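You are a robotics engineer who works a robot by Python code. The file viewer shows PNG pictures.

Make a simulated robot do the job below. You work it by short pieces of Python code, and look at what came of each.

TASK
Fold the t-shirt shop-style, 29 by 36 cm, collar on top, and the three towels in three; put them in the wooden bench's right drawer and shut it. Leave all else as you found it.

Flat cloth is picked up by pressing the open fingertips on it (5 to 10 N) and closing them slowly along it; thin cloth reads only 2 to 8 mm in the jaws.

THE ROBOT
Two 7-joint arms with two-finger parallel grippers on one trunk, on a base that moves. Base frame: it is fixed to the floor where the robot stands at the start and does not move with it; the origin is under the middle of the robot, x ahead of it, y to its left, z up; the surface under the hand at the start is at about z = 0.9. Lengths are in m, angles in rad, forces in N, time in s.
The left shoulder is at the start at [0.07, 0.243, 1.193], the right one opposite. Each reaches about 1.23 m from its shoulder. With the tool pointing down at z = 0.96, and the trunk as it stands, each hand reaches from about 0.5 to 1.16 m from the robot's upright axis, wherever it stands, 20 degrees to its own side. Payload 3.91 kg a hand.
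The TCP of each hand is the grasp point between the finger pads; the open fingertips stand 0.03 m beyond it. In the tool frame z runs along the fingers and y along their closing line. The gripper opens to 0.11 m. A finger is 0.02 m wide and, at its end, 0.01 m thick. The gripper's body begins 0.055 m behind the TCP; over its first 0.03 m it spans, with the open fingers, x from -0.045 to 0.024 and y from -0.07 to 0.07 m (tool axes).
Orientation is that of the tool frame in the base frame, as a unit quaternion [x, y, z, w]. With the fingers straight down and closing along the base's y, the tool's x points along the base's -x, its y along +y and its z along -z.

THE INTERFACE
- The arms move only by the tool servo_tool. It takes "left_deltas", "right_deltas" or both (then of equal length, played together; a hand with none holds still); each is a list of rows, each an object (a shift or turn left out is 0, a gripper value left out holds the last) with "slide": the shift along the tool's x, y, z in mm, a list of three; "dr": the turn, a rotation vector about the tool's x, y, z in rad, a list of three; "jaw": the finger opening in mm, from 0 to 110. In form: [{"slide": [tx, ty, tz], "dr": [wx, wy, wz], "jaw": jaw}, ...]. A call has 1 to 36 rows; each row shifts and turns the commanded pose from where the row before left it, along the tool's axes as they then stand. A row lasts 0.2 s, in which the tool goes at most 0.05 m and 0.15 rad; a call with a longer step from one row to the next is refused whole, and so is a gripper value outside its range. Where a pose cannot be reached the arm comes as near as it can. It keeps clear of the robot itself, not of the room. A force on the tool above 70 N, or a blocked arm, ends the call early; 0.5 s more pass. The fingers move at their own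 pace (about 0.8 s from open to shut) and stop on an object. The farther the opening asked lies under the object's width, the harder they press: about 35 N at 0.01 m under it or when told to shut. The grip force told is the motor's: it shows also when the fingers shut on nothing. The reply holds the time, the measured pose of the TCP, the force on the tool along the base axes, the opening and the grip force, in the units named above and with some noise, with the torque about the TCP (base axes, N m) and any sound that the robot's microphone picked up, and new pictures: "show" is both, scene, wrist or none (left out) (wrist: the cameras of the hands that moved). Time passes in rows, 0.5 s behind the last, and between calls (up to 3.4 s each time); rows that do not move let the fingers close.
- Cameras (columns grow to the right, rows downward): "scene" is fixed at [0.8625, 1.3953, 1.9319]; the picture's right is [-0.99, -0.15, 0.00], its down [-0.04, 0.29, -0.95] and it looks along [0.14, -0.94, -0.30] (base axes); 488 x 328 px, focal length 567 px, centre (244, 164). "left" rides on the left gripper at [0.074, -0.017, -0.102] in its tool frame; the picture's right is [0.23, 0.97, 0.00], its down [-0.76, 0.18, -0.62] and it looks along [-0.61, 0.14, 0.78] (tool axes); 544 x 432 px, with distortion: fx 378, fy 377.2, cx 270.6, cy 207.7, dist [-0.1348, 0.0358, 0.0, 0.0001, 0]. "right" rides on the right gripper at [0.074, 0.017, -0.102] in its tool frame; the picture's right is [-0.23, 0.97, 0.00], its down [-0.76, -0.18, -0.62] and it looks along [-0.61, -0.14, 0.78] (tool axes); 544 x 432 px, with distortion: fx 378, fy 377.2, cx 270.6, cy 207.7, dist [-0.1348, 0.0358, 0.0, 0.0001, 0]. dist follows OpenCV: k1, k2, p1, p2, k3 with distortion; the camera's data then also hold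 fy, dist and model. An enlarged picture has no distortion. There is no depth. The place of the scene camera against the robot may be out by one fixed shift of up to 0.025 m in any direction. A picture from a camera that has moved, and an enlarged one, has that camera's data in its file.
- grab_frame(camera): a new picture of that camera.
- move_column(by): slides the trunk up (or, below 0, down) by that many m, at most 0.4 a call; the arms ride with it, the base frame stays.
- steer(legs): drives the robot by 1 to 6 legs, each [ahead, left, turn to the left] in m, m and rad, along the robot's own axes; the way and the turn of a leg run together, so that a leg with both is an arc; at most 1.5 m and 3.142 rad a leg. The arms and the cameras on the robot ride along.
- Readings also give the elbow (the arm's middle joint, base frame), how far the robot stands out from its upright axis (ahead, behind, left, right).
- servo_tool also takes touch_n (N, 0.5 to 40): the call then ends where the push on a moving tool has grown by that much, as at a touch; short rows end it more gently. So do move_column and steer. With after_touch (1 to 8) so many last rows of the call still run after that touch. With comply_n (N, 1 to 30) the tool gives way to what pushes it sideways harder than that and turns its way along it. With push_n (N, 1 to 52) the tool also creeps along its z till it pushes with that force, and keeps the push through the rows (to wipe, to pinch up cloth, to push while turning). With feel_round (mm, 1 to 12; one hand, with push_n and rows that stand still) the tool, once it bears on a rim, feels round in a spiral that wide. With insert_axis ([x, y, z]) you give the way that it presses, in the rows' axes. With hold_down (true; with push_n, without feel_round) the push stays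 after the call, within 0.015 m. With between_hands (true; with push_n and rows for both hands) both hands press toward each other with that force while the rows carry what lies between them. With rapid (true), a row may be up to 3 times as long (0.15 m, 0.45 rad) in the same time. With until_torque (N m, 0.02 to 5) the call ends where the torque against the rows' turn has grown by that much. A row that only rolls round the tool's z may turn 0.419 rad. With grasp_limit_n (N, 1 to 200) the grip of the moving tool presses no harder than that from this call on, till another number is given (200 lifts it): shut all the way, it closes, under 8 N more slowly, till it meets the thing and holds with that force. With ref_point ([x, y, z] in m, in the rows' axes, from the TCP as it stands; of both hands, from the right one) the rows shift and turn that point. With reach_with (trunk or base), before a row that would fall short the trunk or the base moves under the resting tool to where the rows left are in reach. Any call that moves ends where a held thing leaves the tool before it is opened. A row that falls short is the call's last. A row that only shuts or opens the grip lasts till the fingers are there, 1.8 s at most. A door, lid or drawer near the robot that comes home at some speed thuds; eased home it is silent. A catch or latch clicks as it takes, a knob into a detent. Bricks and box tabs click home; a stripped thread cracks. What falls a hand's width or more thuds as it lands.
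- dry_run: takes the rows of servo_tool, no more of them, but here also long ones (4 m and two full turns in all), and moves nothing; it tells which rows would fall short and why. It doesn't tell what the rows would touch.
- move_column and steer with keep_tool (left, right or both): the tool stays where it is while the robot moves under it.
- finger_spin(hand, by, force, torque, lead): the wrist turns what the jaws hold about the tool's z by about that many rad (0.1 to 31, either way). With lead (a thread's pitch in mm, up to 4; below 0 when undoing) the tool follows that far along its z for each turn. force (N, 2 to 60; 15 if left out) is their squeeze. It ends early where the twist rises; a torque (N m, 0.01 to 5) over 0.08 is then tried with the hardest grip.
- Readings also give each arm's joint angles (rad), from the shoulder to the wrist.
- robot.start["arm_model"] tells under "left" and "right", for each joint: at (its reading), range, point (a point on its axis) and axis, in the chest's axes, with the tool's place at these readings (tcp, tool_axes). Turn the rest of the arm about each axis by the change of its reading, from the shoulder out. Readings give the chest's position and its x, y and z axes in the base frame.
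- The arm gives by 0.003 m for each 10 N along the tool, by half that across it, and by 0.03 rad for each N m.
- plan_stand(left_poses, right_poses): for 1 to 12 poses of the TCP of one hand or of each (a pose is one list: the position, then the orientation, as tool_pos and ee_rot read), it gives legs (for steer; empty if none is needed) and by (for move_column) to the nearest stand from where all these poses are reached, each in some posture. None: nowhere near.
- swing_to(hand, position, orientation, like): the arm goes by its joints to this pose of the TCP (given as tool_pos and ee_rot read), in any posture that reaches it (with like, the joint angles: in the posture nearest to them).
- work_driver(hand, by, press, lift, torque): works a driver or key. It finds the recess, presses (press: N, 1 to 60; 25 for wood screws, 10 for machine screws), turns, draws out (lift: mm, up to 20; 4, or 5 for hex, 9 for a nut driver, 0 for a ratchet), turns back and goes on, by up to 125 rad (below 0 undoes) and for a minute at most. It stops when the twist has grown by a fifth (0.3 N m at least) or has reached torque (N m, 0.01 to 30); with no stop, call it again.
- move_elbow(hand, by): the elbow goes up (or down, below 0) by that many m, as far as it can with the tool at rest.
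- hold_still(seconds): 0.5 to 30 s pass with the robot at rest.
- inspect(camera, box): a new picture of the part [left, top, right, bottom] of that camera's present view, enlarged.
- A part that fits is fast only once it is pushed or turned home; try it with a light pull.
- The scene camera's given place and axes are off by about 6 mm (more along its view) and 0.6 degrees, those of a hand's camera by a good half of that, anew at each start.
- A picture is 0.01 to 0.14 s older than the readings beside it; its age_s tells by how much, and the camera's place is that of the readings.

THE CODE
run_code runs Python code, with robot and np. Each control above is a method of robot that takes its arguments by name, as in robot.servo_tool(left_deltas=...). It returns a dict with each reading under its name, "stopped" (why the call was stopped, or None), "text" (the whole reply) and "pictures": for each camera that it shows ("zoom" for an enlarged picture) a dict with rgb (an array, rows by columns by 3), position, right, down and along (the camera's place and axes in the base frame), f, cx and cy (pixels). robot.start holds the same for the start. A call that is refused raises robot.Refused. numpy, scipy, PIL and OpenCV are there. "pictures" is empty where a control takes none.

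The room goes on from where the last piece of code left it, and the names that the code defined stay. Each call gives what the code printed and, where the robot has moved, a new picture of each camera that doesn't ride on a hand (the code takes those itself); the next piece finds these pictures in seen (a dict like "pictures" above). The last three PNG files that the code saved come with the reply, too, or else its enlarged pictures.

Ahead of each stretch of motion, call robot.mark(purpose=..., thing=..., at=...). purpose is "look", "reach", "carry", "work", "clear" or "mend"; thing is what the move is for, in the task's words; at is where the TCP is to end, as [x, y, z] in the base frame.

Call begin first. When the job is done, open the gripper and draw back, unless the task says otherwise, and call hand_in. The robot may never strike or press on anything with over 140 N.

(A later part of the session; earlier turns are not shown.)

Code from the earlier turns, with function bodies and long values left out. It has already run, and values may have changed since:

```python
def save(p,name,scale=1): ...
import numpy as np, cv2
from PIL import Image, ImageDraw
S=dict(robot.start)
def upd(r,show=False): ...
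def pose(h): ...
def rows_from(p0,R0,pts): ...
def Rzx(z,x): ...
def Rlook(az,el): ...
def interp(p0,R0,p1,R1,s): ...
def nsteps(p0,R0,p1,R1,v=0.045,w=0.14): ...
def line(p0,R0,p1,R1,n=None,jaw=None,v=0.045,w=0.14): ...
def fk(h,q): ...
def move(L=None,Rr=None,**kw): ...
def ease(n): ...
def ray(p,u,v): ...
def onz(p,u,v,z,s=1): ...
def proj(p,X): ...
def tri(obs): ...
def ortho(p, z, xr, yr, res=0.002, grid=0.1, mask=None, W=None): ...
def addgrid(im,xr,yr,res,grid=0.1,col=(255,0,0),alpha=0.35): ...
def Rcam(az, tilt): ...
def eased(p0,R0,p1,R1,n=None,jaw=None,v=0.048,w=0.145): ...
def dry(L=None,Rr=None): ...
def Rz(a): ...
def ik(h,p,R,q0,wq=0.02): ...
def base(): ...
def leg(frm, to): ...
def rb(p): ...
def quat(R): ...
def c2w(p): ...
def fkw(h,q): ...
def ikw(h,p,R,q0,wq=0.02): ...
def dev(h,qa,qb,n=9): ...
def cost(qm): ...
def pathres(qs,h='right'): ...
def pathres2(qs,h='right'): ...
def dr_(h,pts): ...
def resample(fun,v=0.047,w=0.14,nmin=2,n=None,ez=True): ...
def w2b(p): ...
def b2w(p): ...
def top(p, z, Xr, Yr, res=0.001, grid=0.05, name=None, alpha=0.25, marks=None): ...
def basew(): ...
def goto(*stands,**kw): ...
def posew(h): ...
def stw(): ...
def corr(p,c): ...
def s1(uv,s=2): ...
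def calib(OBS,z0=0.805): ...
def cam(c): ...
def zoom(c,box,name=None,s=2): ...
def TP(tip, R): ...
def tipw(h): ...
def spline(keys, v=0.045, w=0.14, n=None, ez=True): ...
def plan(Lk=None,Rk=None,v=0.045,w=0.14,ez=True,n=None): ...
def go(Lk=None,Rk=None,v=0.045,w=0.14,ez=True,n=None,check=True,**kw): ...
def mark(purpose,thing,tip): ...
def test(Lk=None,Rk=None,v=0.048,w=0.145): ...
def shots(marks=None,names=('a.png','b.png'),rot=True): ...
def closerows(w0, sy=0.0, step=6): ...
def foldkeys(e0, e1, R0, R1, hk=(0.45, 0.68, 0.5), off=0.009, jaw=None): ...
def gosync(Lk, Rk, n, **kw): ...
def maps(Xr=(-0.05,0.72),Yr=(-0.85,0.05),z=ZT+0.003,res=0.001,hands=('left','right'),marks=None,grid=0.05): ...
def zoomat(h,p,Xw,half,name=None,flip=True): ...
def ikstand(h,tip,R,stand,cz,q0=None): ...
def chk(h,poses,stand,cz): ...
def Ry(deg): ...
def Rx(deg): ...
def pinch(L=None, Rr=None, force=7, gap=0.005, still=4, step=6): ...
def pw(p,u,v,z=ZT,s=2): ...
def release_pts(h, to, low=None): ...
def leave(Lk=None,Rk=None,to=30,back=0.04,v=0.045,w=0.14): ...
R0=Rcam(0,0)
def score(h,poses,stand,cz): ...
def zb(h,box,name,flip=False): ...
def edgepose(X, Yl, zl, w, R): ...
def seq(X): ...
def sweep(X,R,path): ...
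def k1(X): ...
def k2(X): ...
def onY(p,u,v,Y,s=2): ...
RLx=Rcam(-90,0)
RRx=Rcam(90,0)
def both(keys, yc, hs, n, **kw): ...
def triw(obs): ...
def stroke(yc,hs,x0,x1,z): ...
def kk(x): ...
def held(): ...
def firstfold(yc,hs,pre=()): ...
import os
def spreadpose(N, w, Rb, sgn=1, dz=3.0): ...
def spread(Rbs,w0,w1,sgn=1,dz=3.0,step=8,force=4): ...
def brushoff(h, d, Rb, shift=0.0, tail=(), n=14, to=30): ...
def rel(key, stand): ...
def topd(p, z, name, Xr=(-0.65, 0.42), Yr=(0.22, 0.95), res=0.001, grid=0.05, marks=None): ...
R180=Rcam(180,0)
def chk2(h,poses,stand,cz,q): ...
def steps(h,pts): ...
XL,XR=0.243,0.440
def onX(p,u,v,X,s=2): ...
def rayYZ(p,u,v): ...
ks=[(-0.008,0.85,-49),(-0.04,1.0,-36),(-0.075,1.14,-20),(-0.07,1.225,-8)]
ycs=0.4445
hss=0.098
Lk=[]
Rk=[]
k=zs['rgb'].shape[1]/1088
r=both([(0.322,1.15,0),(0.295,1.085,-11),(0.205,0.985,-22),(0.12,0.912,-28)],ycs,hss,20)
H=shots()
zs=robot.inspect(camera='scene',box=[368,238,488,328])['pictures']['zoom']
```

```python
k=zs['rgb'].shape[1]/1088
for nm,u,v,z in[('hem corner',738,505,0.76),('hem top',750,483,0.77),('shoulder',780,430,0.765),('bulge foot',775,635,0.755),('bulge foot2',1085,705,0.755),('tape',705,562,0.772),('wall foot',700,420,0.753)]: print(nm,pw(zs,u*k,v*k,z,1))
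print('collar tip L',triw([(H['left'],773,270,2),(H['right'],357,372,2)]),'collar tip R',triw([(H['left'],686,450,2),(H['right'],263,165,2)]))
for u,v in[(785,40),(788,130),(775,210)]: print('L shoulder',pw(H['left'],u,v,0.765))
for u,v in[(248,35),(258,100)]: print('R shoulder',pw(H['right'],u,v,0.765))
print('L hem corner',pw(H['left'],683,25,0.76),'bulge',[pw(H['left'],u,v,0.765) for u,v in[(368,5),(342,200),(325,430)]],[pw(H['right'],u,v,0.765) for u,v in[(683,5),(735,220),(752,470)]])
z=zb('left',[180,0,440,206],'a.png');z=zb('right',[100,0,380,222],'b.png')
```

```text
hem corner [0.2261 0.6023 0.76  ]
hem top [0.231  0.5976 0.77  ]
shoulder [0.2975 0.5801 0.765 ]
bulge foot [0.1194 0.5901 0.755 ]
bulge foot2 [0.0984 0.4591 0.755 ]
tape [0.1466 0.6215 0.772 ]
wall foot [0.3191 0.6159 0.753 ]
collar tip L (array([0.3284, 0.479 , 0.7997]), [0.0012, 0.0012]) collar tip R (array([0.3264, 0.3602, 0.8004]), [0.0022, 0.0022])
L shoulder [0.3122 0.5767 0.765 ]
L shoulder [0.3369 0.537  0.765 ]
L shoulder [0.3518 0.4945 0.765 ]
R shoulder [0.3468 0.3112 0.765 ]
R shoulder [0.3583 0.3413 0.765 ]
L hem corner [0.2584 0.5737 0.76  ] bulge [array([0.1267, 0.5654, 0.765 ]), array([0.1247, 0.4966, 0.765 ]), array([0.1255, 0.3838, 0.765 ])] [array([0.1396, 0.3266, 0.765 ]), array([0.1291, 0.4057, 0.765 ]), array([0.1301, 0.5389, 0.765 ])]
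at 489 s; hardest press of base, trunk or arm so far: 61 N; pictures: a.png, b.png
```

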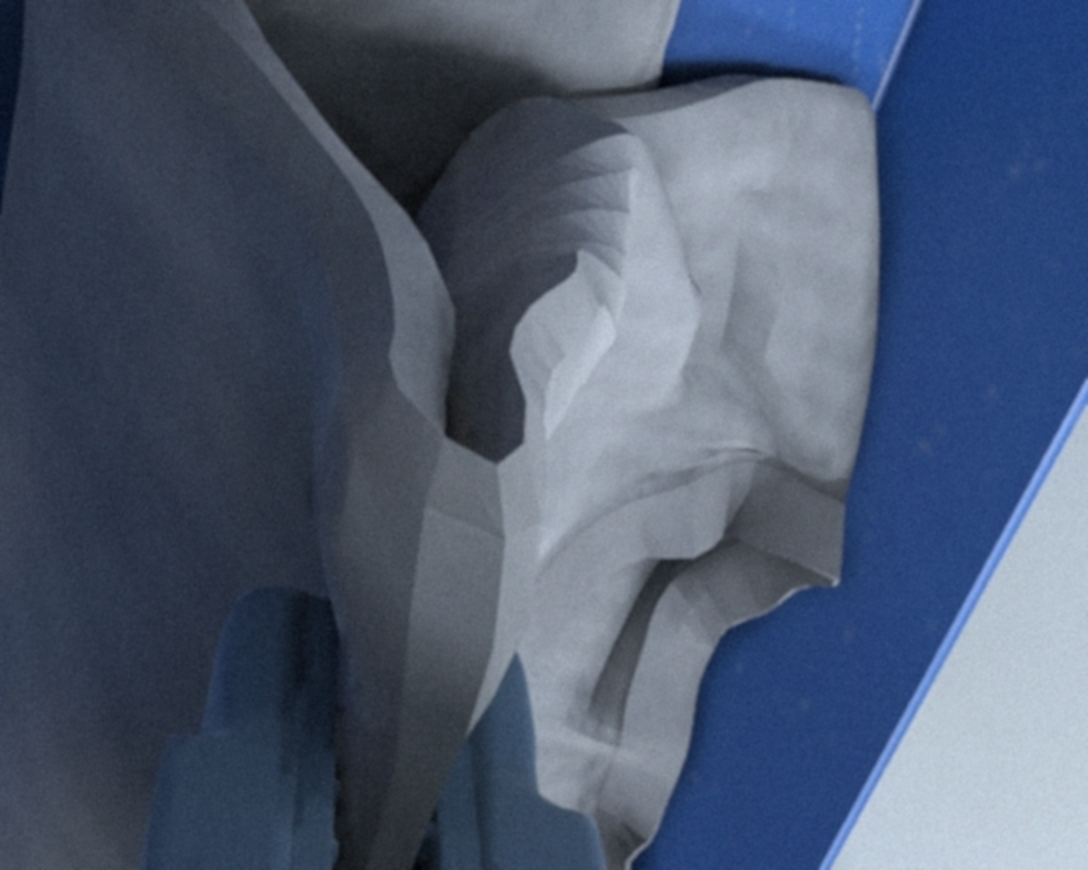

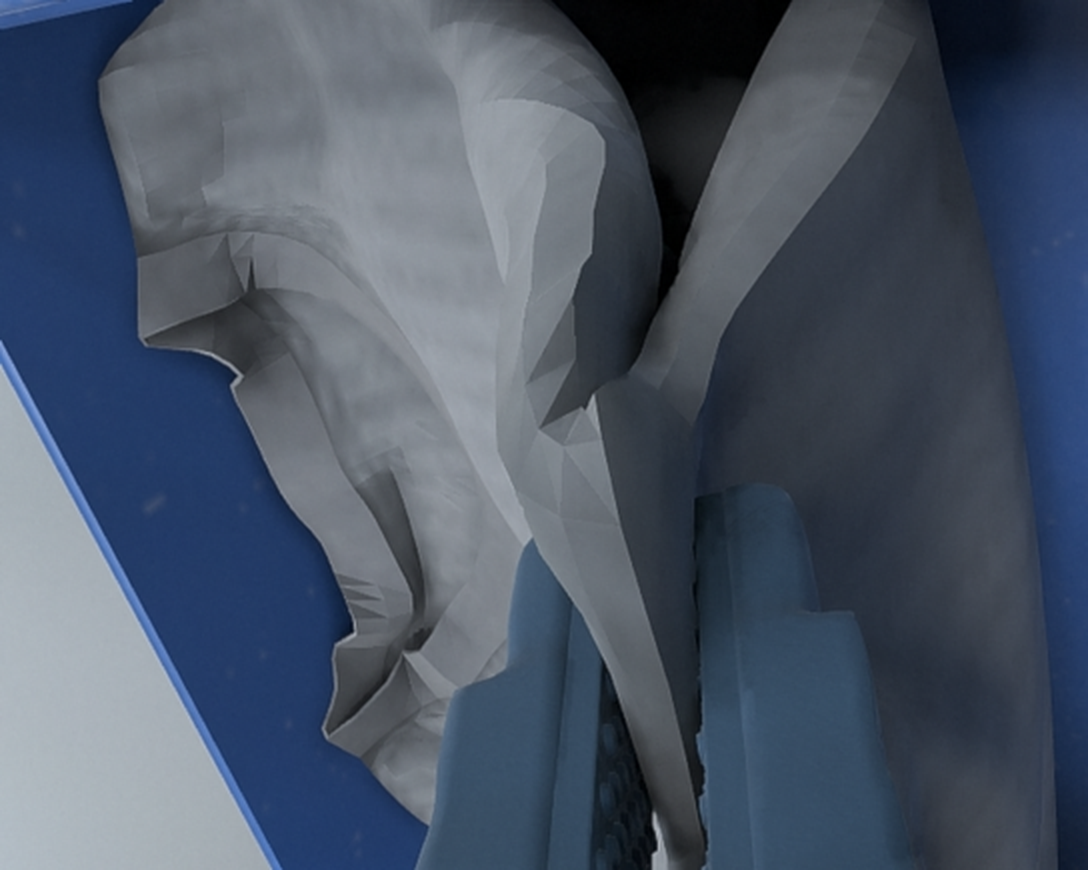

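```python
r=both([(0.06,0.862,-32),(0.022,0.832,-34),(0.004,0.818,-35)],ycs,hss,10);print(r['stopped']);stw();H=shots()
print(S['left_ft_force'],S['right_ft_force'])
zs=robot.inspect(camera='scene',box=[368,238,488,328])['pictures']['zoom'];Image.fromarray(zs['rgb']).resize((1088,816),Image.LANCZOS).save('c.png')
```

```text
None
L tip [0.0039 0.5424 0.8173] z [ 0.58  0.   -0.82] x [-0.  1.  0.] F [ 0.2 -0.2 -0.2] w 0.0072 gf 31.4 q [ 1.48  1.6  -2.05  2.28  0.7  -0.65 -0.78] el [-0.54  0.71  1.22]
R tip [0.0036 0.347  0.8184] z [ 0.57  0.   -0.82] x [-0. -1. -0.] F [0.7 0.8 0.1] w 0.0072 gf 29.3 q [ 1.57 -0.22 -2.04  1.88  1.03 -1.61  0.94] el [0.19 0.02 1.22]
t 491.3 base [-0.404  -0.064  16.6984] chest z 1.2379
[-0.2, -0.2, -0.2] [0.7, -0.8, 0.1]
at 493 s; hardest press of base, trunk or arm so far: 61 N; pictures: scene, a.png, b.png, c.png
```

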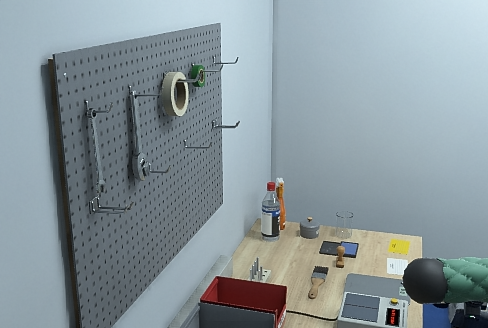

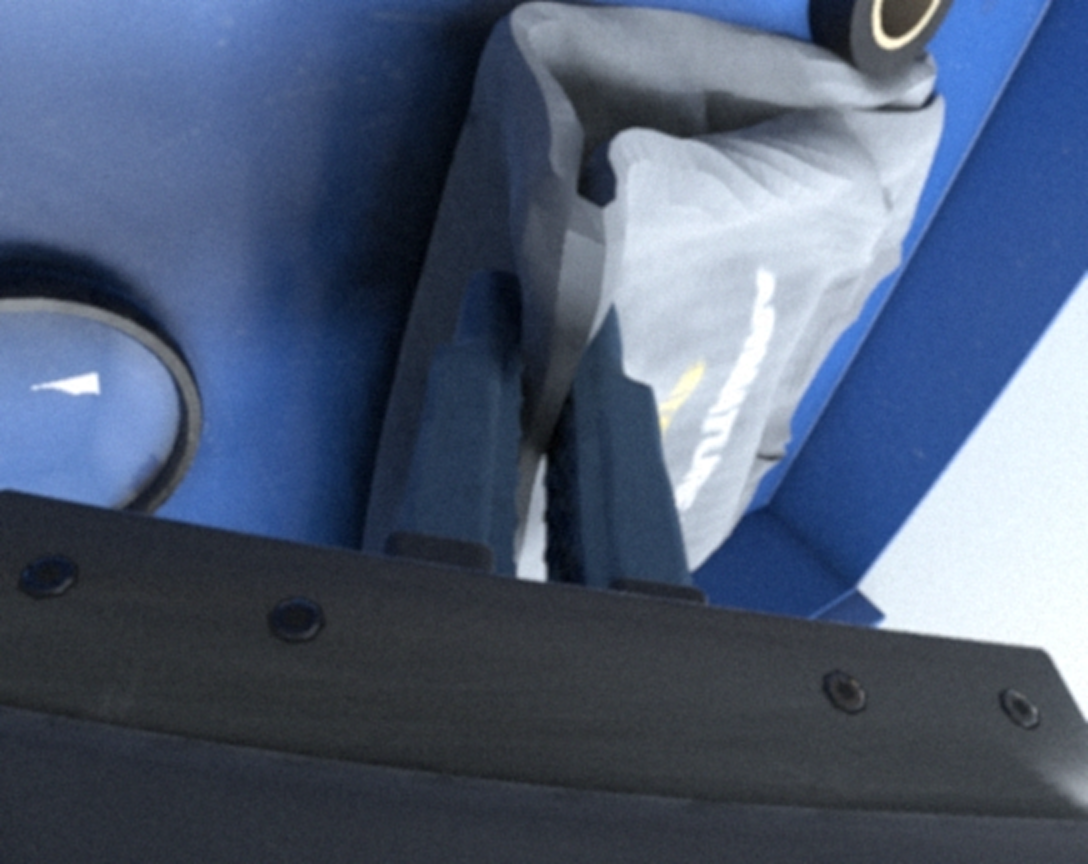

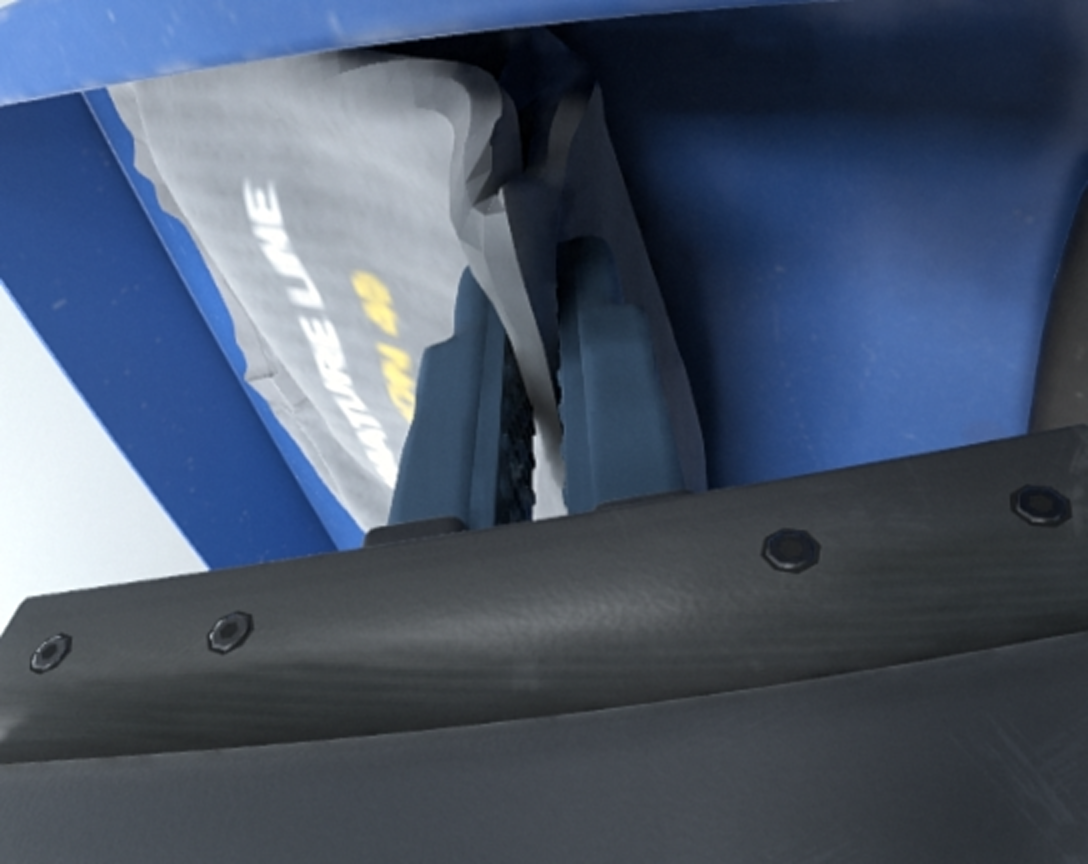

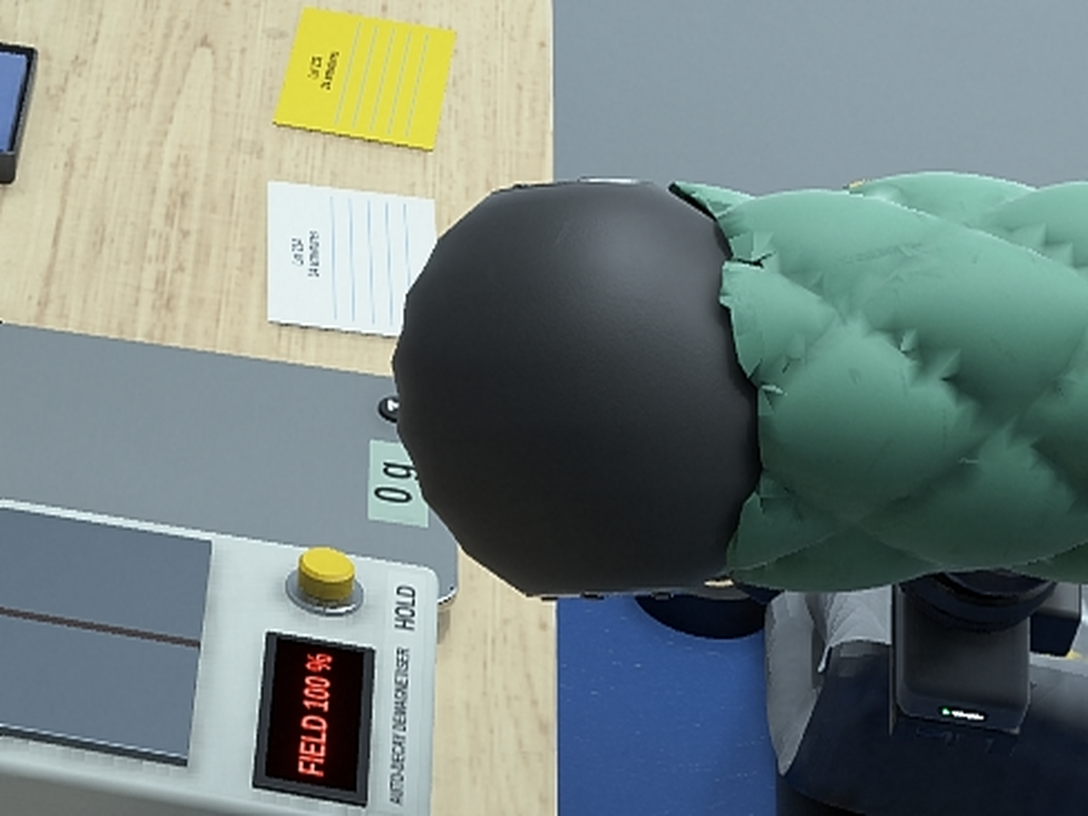

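```python
print('collar tip R',triw([(H['left'],785,457,2),(H['right'],163,208,2)]),'collar tip L',triw([(H['left'],900,262,2),(H['right'],246,378,2)]))
print('L',[pw(H['left'],u,v,z) for u,v,z in[(942,100,0.765),(900,262,0.765),(785,457,0.765),(933,62,0.758),(520,8,0.76),(775,505,0.753),(905,10,0.772)]])
print('R',[pw(H['right'],u,v,z) for u,v,z in[(112,92,0.765),(163,208,0.765),(246,378,0.765),(82,95,0.753)]])
```

```text
collar tip R (array([0.275 , 0.3668, 0.7639]), [0.0005, 0.0005]) collar tip L (array([0.3145, 0.4877, 0.7514]), [0.0016, 0.0016])
L [array([0.2346, 0.5798, 0.765 ]), array([0.2769, 0.4997, 0.765 ]), array([0.271 , 0.3695, 0.765 ]), array([0.2265, 0.5921, 0.758 ]), array([0.0245, 0.5878, 0.76  ]), array([0.3277, 0.294 , 0.753 ]), array([0.1641, 0.6083, 0.772 ])]
R [array([0.264 , 0.3101, 0.765 ]), array([0.2737, 0.3664, 0.765 ]), array([0.2858, 0.472 , 0.765 ]), array([0.3248, 0.3119, 0.753 ])]
at 493 s; hardest press of base, trunk or arm so far: 61 N; pictures: none, as the robot has not moved
```

```python
r=both([(-0.008,0.807,-36)],ycs,hss,4,touch_n=6);print(r['stopped']);stw()
mark('clear','t-shirt',[0.0,0.345,1.0])
leave([([-0.075,0.545,0.90],Ry(-30)@RLx,34),([-0.02,0.555,1.03],Ry(-22)@RLx,76)],[([-0.075,0.345,0.90],Ry(-30)@RRx,34),([-0.02,0.325,1.03],Ry(-22)@RRx,76)],to=34,back=0.05)
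stw();H=shots()
a=topd(H['left'],0.772,None,(-0.2,0.4),(0.24,0.7),0.0007);b=topd(H['right'],0.772,None,(-0.2,0.4),(0.24,0.7),0.0007);Image.fromarray(np.hstack([a,b])).save('c.png')
```

```text
None
L tip [-0.0078  0.5425  0.8074] z [ 0.59 -0.   -0.81] x [ 0.  1. -0.] F [ 0.7 -0.3 -0.1] w 0.0072 gf 31.6 q [ 1.46  1.61 -2.06  2.28  0.65 -0.61 -0.76] el [-0.55  0.71  1.22]
R tip [-0.008   0.3467  0.8075] z [ 0.59 -0.   -0.81] x [-0. -1.  0.] F [0.7 0.5 0.3] w 0.0072 gf 29.5 q [ 1.56 -0.25 -2.05  1.87  1.01 -1.63  0.97] el [0.18 0.03 1.21]
t 496.9 base [-0.404  -0.064  16.6984] chest z 1.2379
L tip [-0.0204  0.5553  1.03  ] z [ 0.37  0.   -0.93] x [-0.  1.  0.] F [ 0.1 -0.2  0.4] w 0.0756 gf 0.0 q [ 1.64  1.69 -1.63  2.36  1.42 -1.23 -1.16] el [-0.58  0.7   1.23]
R tip [-0.0214  0.3252  1.0302] z [ 0.38  0.   -0.93] x [ 0. -1. -0.] F [0.6 0.6 0.2] w 0.0763 gf 0.1 q [ 1.7  -0.07 -1.65  2.03  1.37 -1.71  0.81] el [ 0.22 -0.05  1.3 ]
t 499.8 base [-0.4041 -0.064  16.6984] chest z 1.2369
at 500 s; hardest press of base, trunk or arm so far: 61 N; pictures: scene, a.png, b.png, c.png
```

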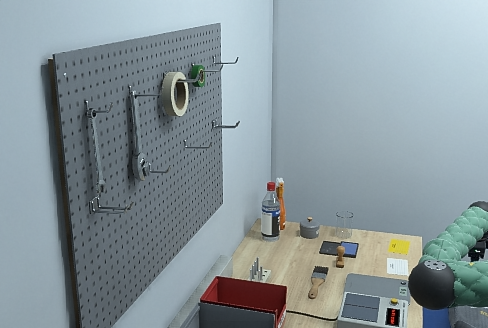

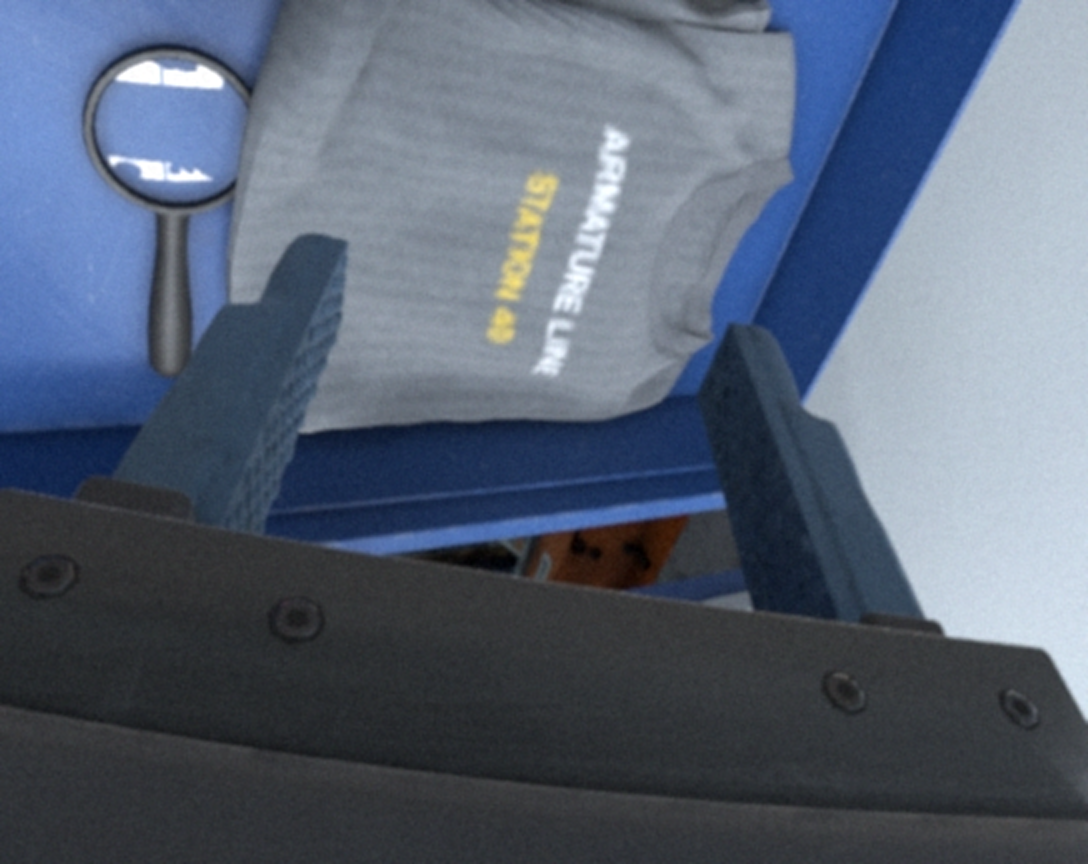

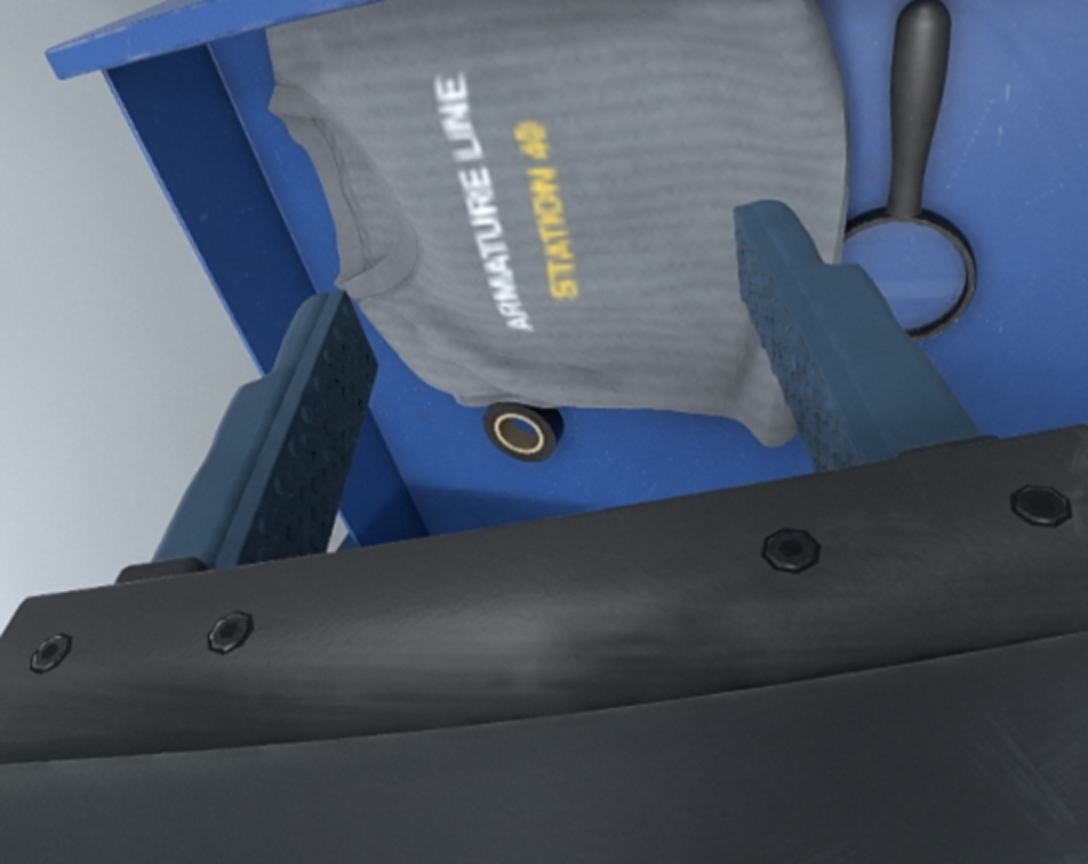

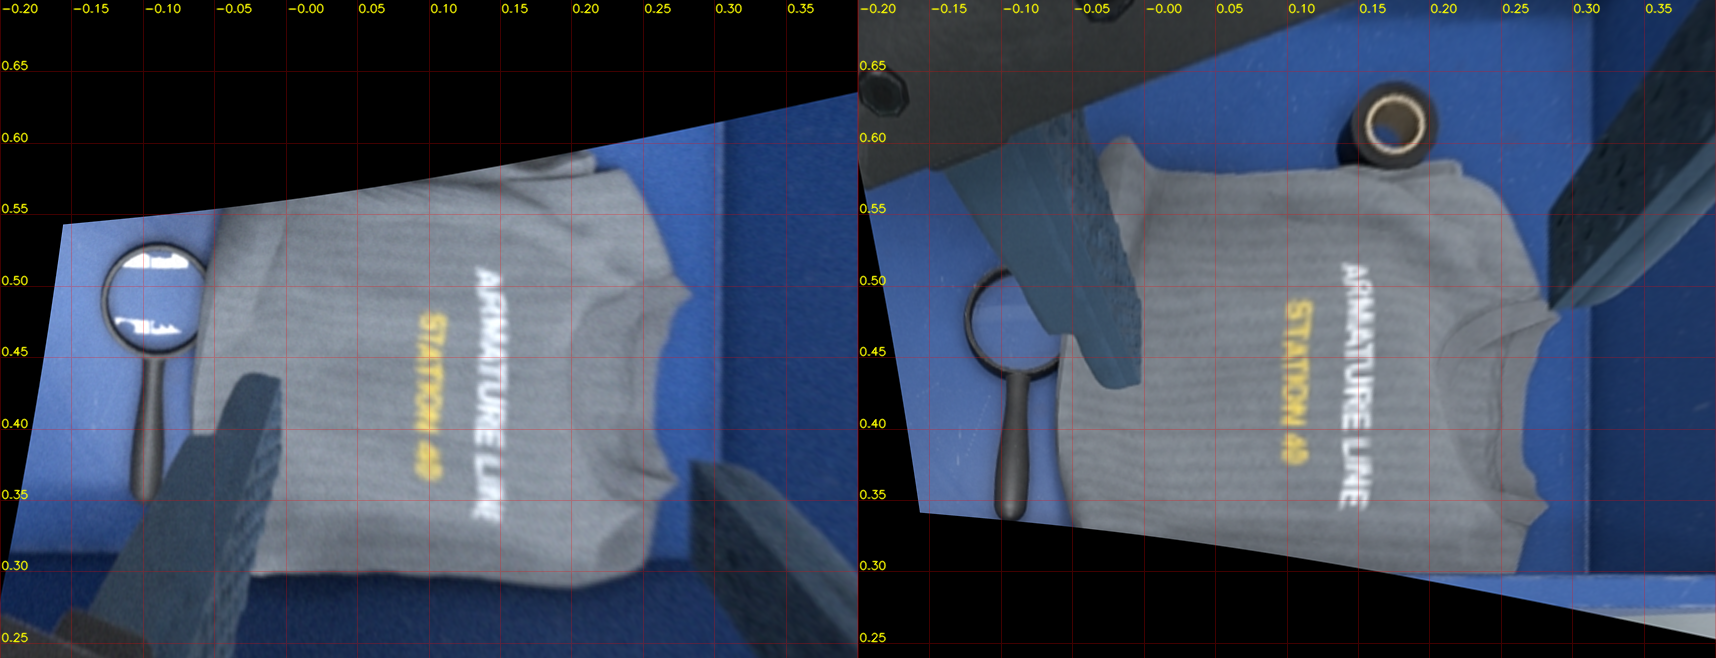

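```python
z1=zb('right',[330,140,450,235],'a.png',flip=True);z2=zb('left',[90,0,250,127],'b.png')
print(triw([(H['left'],232,235,2),(H['right'],846,165,2)]),triw([(H['left'],793,180,2),(H['right'],338,285,2)]),triw([(H['left'],712,338,2),(H['right'],270,110,2)]))
print('text A',triw([(H['left'],620,128,2),(H['right'],523,330,2)]),'text S',triw([(H['left'],545,176,2),(H['right'],566,297,2)]),'text 9',triw([(H['left'],500,340,2),(H['right'],532,126,2)]))
```

```text
(array([-0.0604,  0.4225,  0.7434]), [0.0017, 0.0017]) (array([0.3011, 0.4873, 0.757 ]), [0.0013, 0.0013]) (array([0.2936, 0.3506, 0.7555]), [0.0031, 0.0031])
text A (array([0.1421, 0.5132, 0.7753]), [0.0013, 0.0013]) text S (array([0.1012, 0.4832, 0.7811]), [0.0019, 0.0019]) text 9 (array([0.0962, 0.3739, 0.7834]), [0.0011, 0.0011])
at 500 s; hardest press of base, trunk or arm so far: 61 N; pictures: a.png, b.png
```

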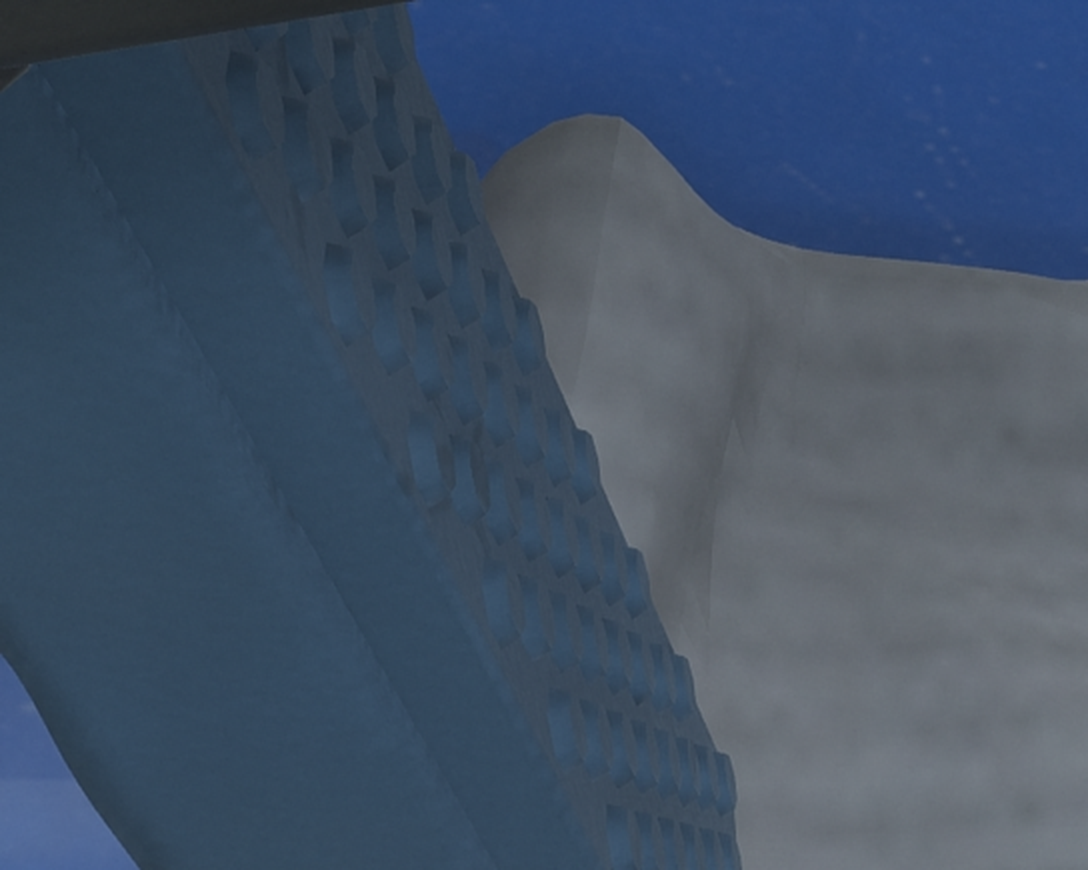

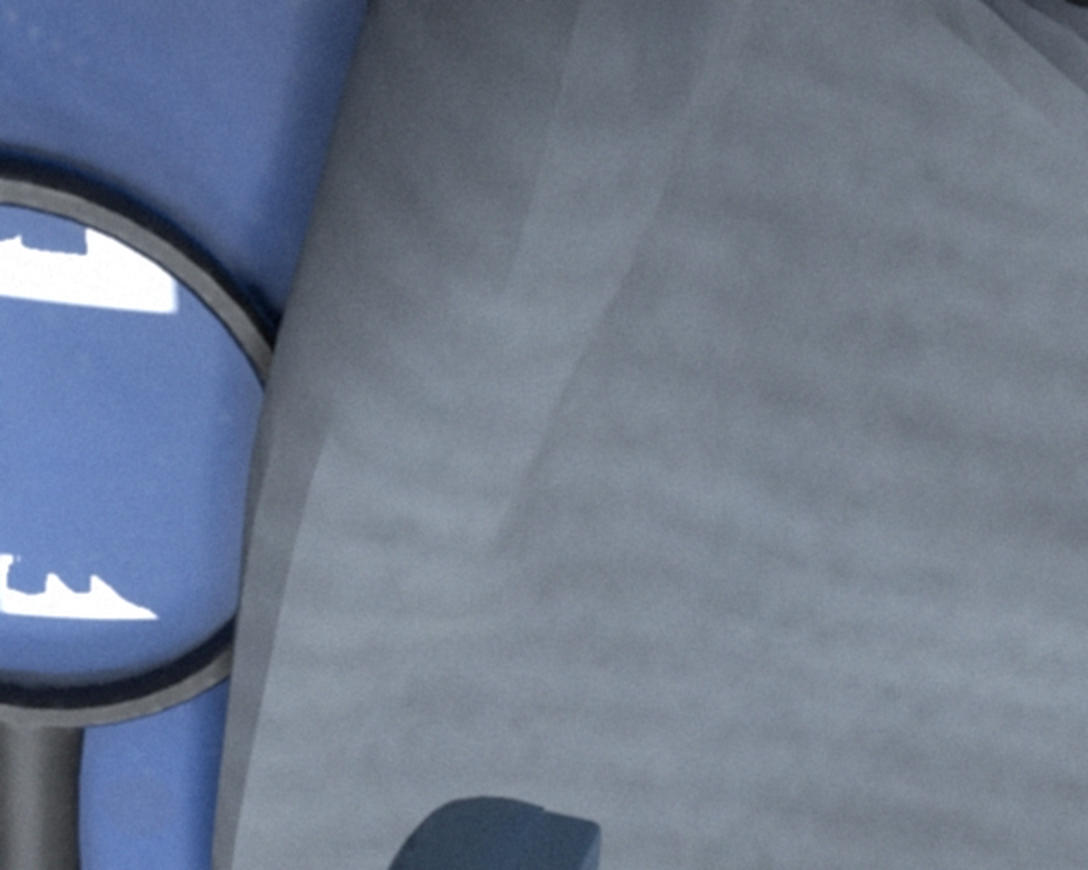

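```python
Rp=Ry(-8)@RLx
mark('work','t-shirt',[-0.025,0.556,0.772])
r=go([([-0.012,0.556,0.86],Ry(-12)@RLx,12),([-0.012,0.556,0.81],Rp,12),([-0.024,0.556,0.772],Rp,12)],None,n=12)
print(r['stopped']);stw();H=shots()
```

```text
None
L tip [-0.0229  0.5549  0.7718] z [ 0.14 -0.   -0.99] x [ 0.  1. -0.] F [-0.   0.3  0.7] w 0.0122 gf 0.1 q [ 1.37  1.47 -1.9   2.17  1.16 -1.03 -1.06] el [-0.48  0.72  1.21]
R tip [-0.0207  0.3249  1.0298] z [ 0.38  0.   -0.93] x [ 0. -1. -0.] F [0.7 0.4 0.4] w 0.0763 gf 0.1 q [ 1.7  -0.07 -1.65  2.03  1.37 -1.71  0.81] el [ 0.22 -0.05  1.3 ]
t 502.6 base [-0.404  -0.064  16.6984] chest z 1.2376
at 503 s; hardest press of base, trunk or arm so far: 61 N; pictures: scene, a.png, b.png
```

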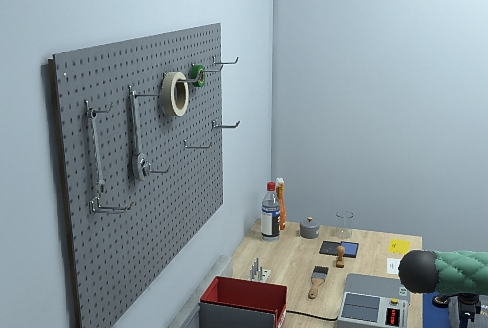

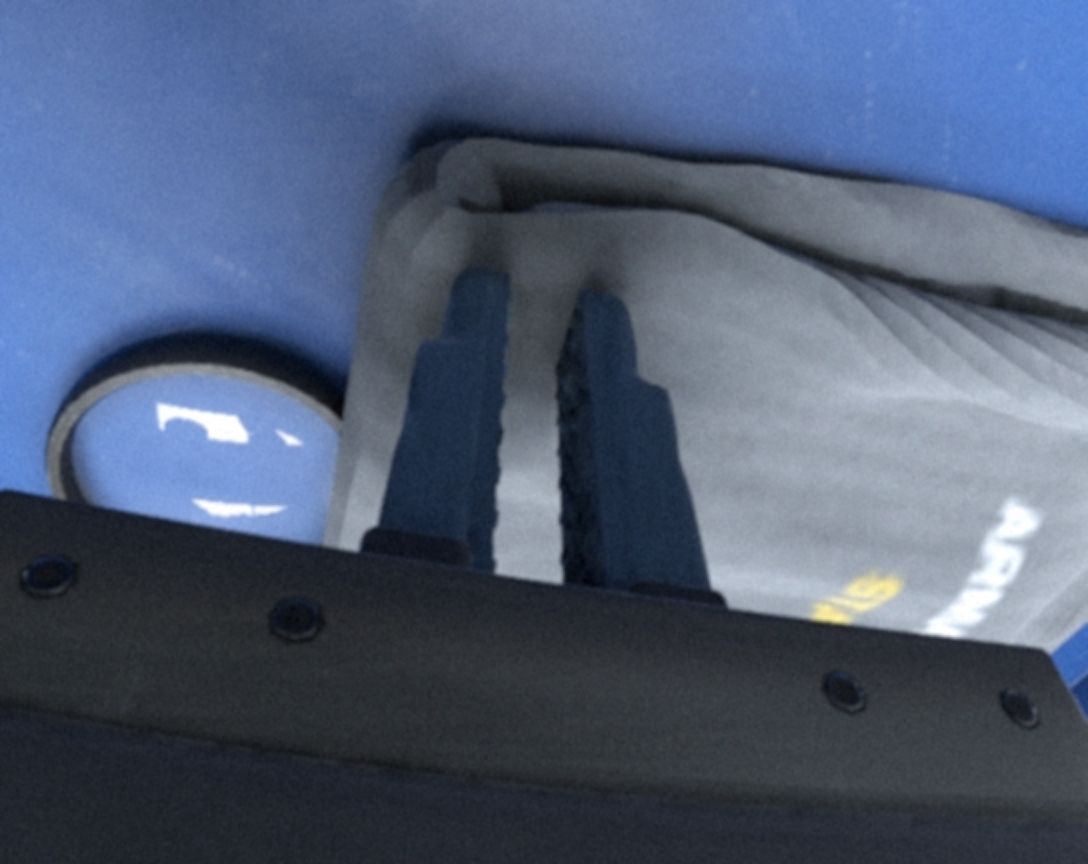

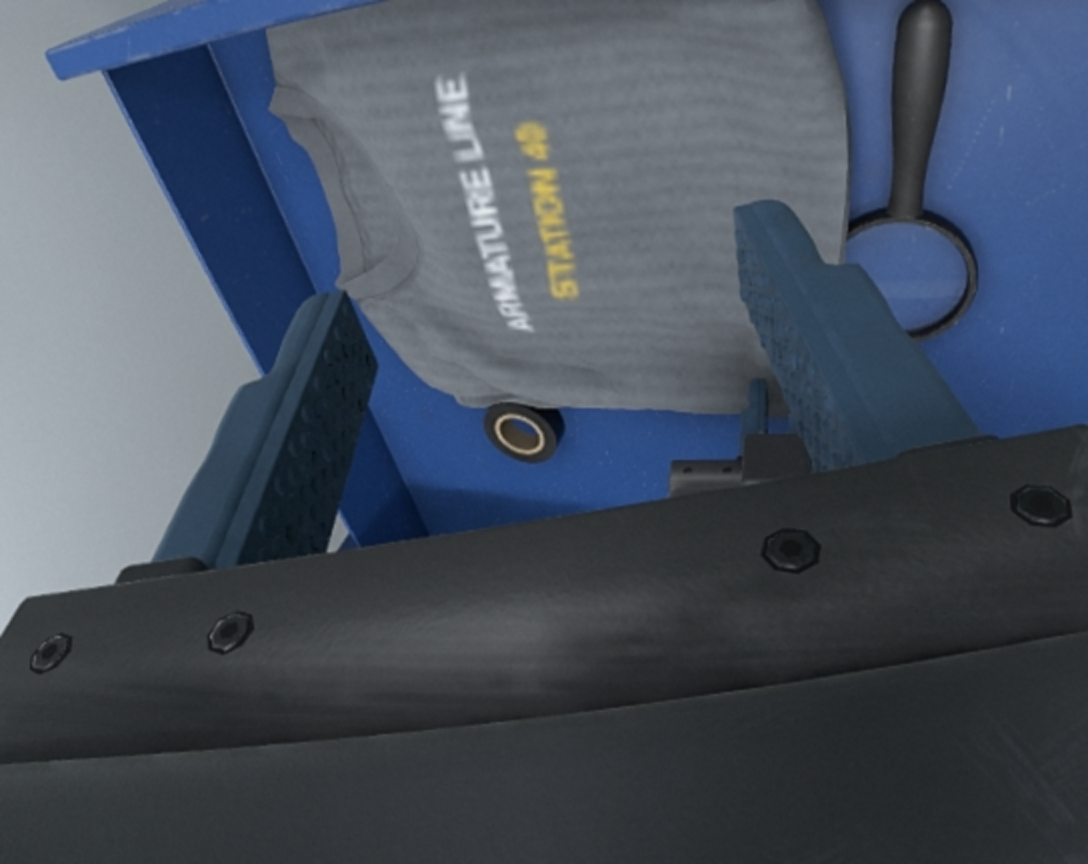

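```python
pl0,Rl=tipw('left');pr0,Rr_=tipw('right')
go([(pl0+[-0.004,0,-0.009],Rl,12),(pl0+[-0.004,0,0.03],Rl,12),([-0.02,0.55,0.90],Ry(-14)@RLx,40)],None,n=10)
H=shots(names=('c.png','b.png'))
PW=(-0.76,-0.42,0);RFl=Ry(-52)@RLx;RFr=Ry(-52)@RRx
kL=rel(([-0.075,-0.414,0.93],Ry(-45)@RLx,80),PW);kR=rel(([-0.075,-0.584,0.93],Ry(-45)@RRx,80),PW)
mark('reach','white towel',[-0.01,-0.414,0.805])
gosync([([0.07,0.41,0.97],Rz(0.12)@Ry(-26)@RLx,80),kL],[([0.11,0.20,1.0],Rz(0.12)@Ry(-32)@RRx,80),kR],16)
stw()
r=goto(PW);print(r['stopped']);stw()
M=maps(Xr=(-0.15,0.25),Yr=(-0.75,-0.3),z=0.808,res=0.0006,grid=0.05)
Image.fromarray(np.hstack([np.array(Image.open('a.png')),np.array(Image.open('b.png'))])).save('b.png');H=M;os.remove('a.png')
```

```text
L tip [0.2491 0.1386 0.9311] z [ 0.68  0.2  -0.71] x [-0.28  0.96 -0.  ] F [0.3 0.2 0.1] w 0.0803 gf 0.0 q [ 1.42  0.58 -1.74  2.23  0.52 -1.56  0.16] el [-0.03  0.57  1.16]
R tip [ 0.2982 -0.0248  0.931 ] z [ 0.68  0.2  -0.71] x [ 0.29 -0.96  0.  ] F [0.4 0.6 0.3] w 0.0803 gf 0.0 q [ 1.77  0.82 -2.14  2.34  0.52 -1.26  0.26] el [ 0.21 -0.52  1.29]
t 510.0 base [-0.404  -0.0641 16.6984] chest z 1.2366
None
L tip [-0.0789 -0.414   0.9296] z [ 0.71 -0.01 -0.71] x [ 0.02  1.   -0.  ] F [0.6 0.4 0. ] w 0.0803 gf 0.1 q [ 1.42  0.58 -1.74  2.23  0.52 -1.56  0.16] el [-0.22  0.08  1.16]
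R tip [-0.08   -0.5848  0.9292] z [ 0.71 -0.01 -0.71] x [-0.01 -1.    0.01] F [0.6 0.3 0.4] w 0.0803 gf 0.1 q [ 1.77  0.81 -2.14  2.33  0.52 -1.26  0.26] el [-0.31 -1.04  1.29]
t 513.1 base [-0.7627 -0.4162 -0.605 ] chest z 1.2366
at 513 s; hardest press of base, trunk or arm so far: 61 N; pictures: scene, c.png, b.png
```

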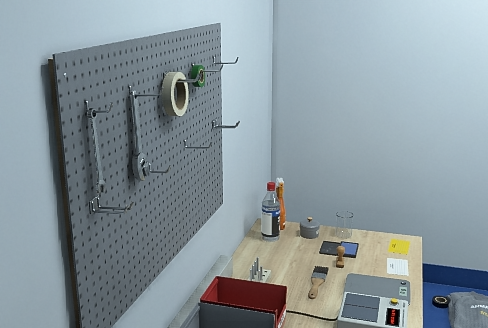

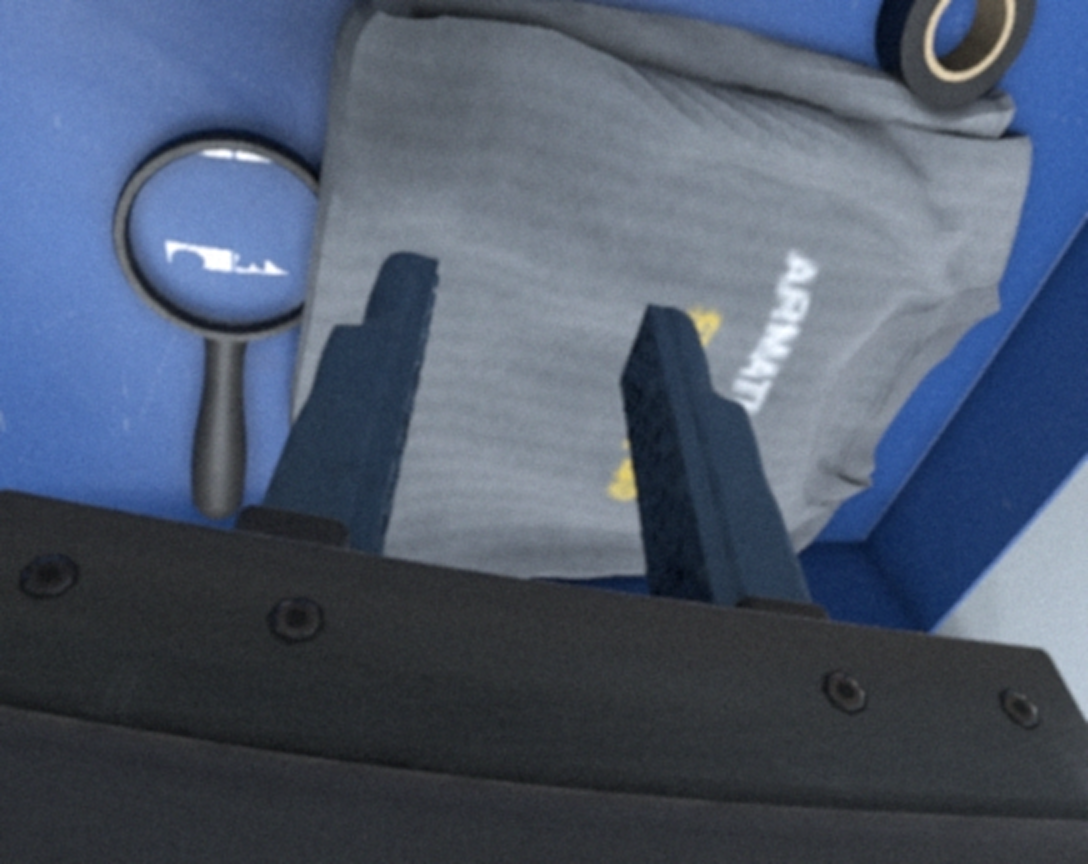

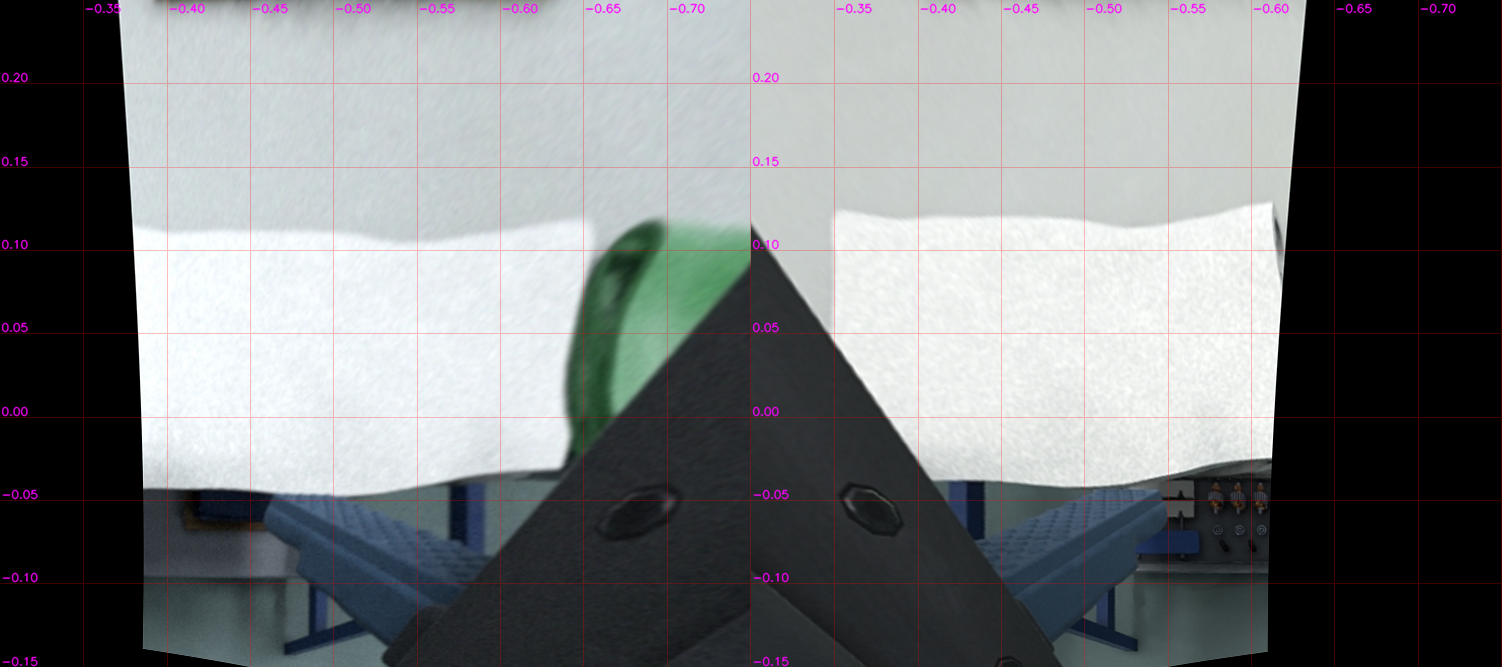

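```python
XE=-0.010
def fsweep(Y,R,path): return [(*TP(edgepose(XE-d,Y,z,w,R),R),j) for d,z,w,j in path]
YL,YR=-0.412,-0.586
pL=edgepose(XE-0.062,YL,0.765,82,RFl);pR=edgepose(XE-0.062,YR,0.765,82,RFr)
gosync([(pL+[-0.014,0,0.06],RFl,82),(pL,RFl,82)],[(pR+[-0.014,0,0.06],RFr,82),(pR,RFr,82)],8)
stw();H=shots()
```

```text
L tip [-0.0483 -0.4129  0.7987] z [ 0.79 -0.   -0.62] x [0. 1. 0.] F [0.6 0.5 0.2] w 0.0803 gf 0.0 q [ 1.28  0.54 -1.88  2.07  0.19 -1.46  0.26] el [-0.23  0.07  1.09]
R tip [-0.048  -0.5863  0.7988] z [ 0.79  0.   -0.62] x [-0.   -1.   -0.01] F [0.6 0.1 0.3] w 0.0803 gf 0.1 q [ 1.49  0.77 -2.14  2.16  0.14 -1.24  0.35] el [-0.29 -1.02  1.18]
t 515.2 base [-0.7624 -0.416  -0.605 ] chest z 1.236
at 515 s; hardest press of base, trunk or arm so far: 61 N; pictures: scene, a.png, b.png
```

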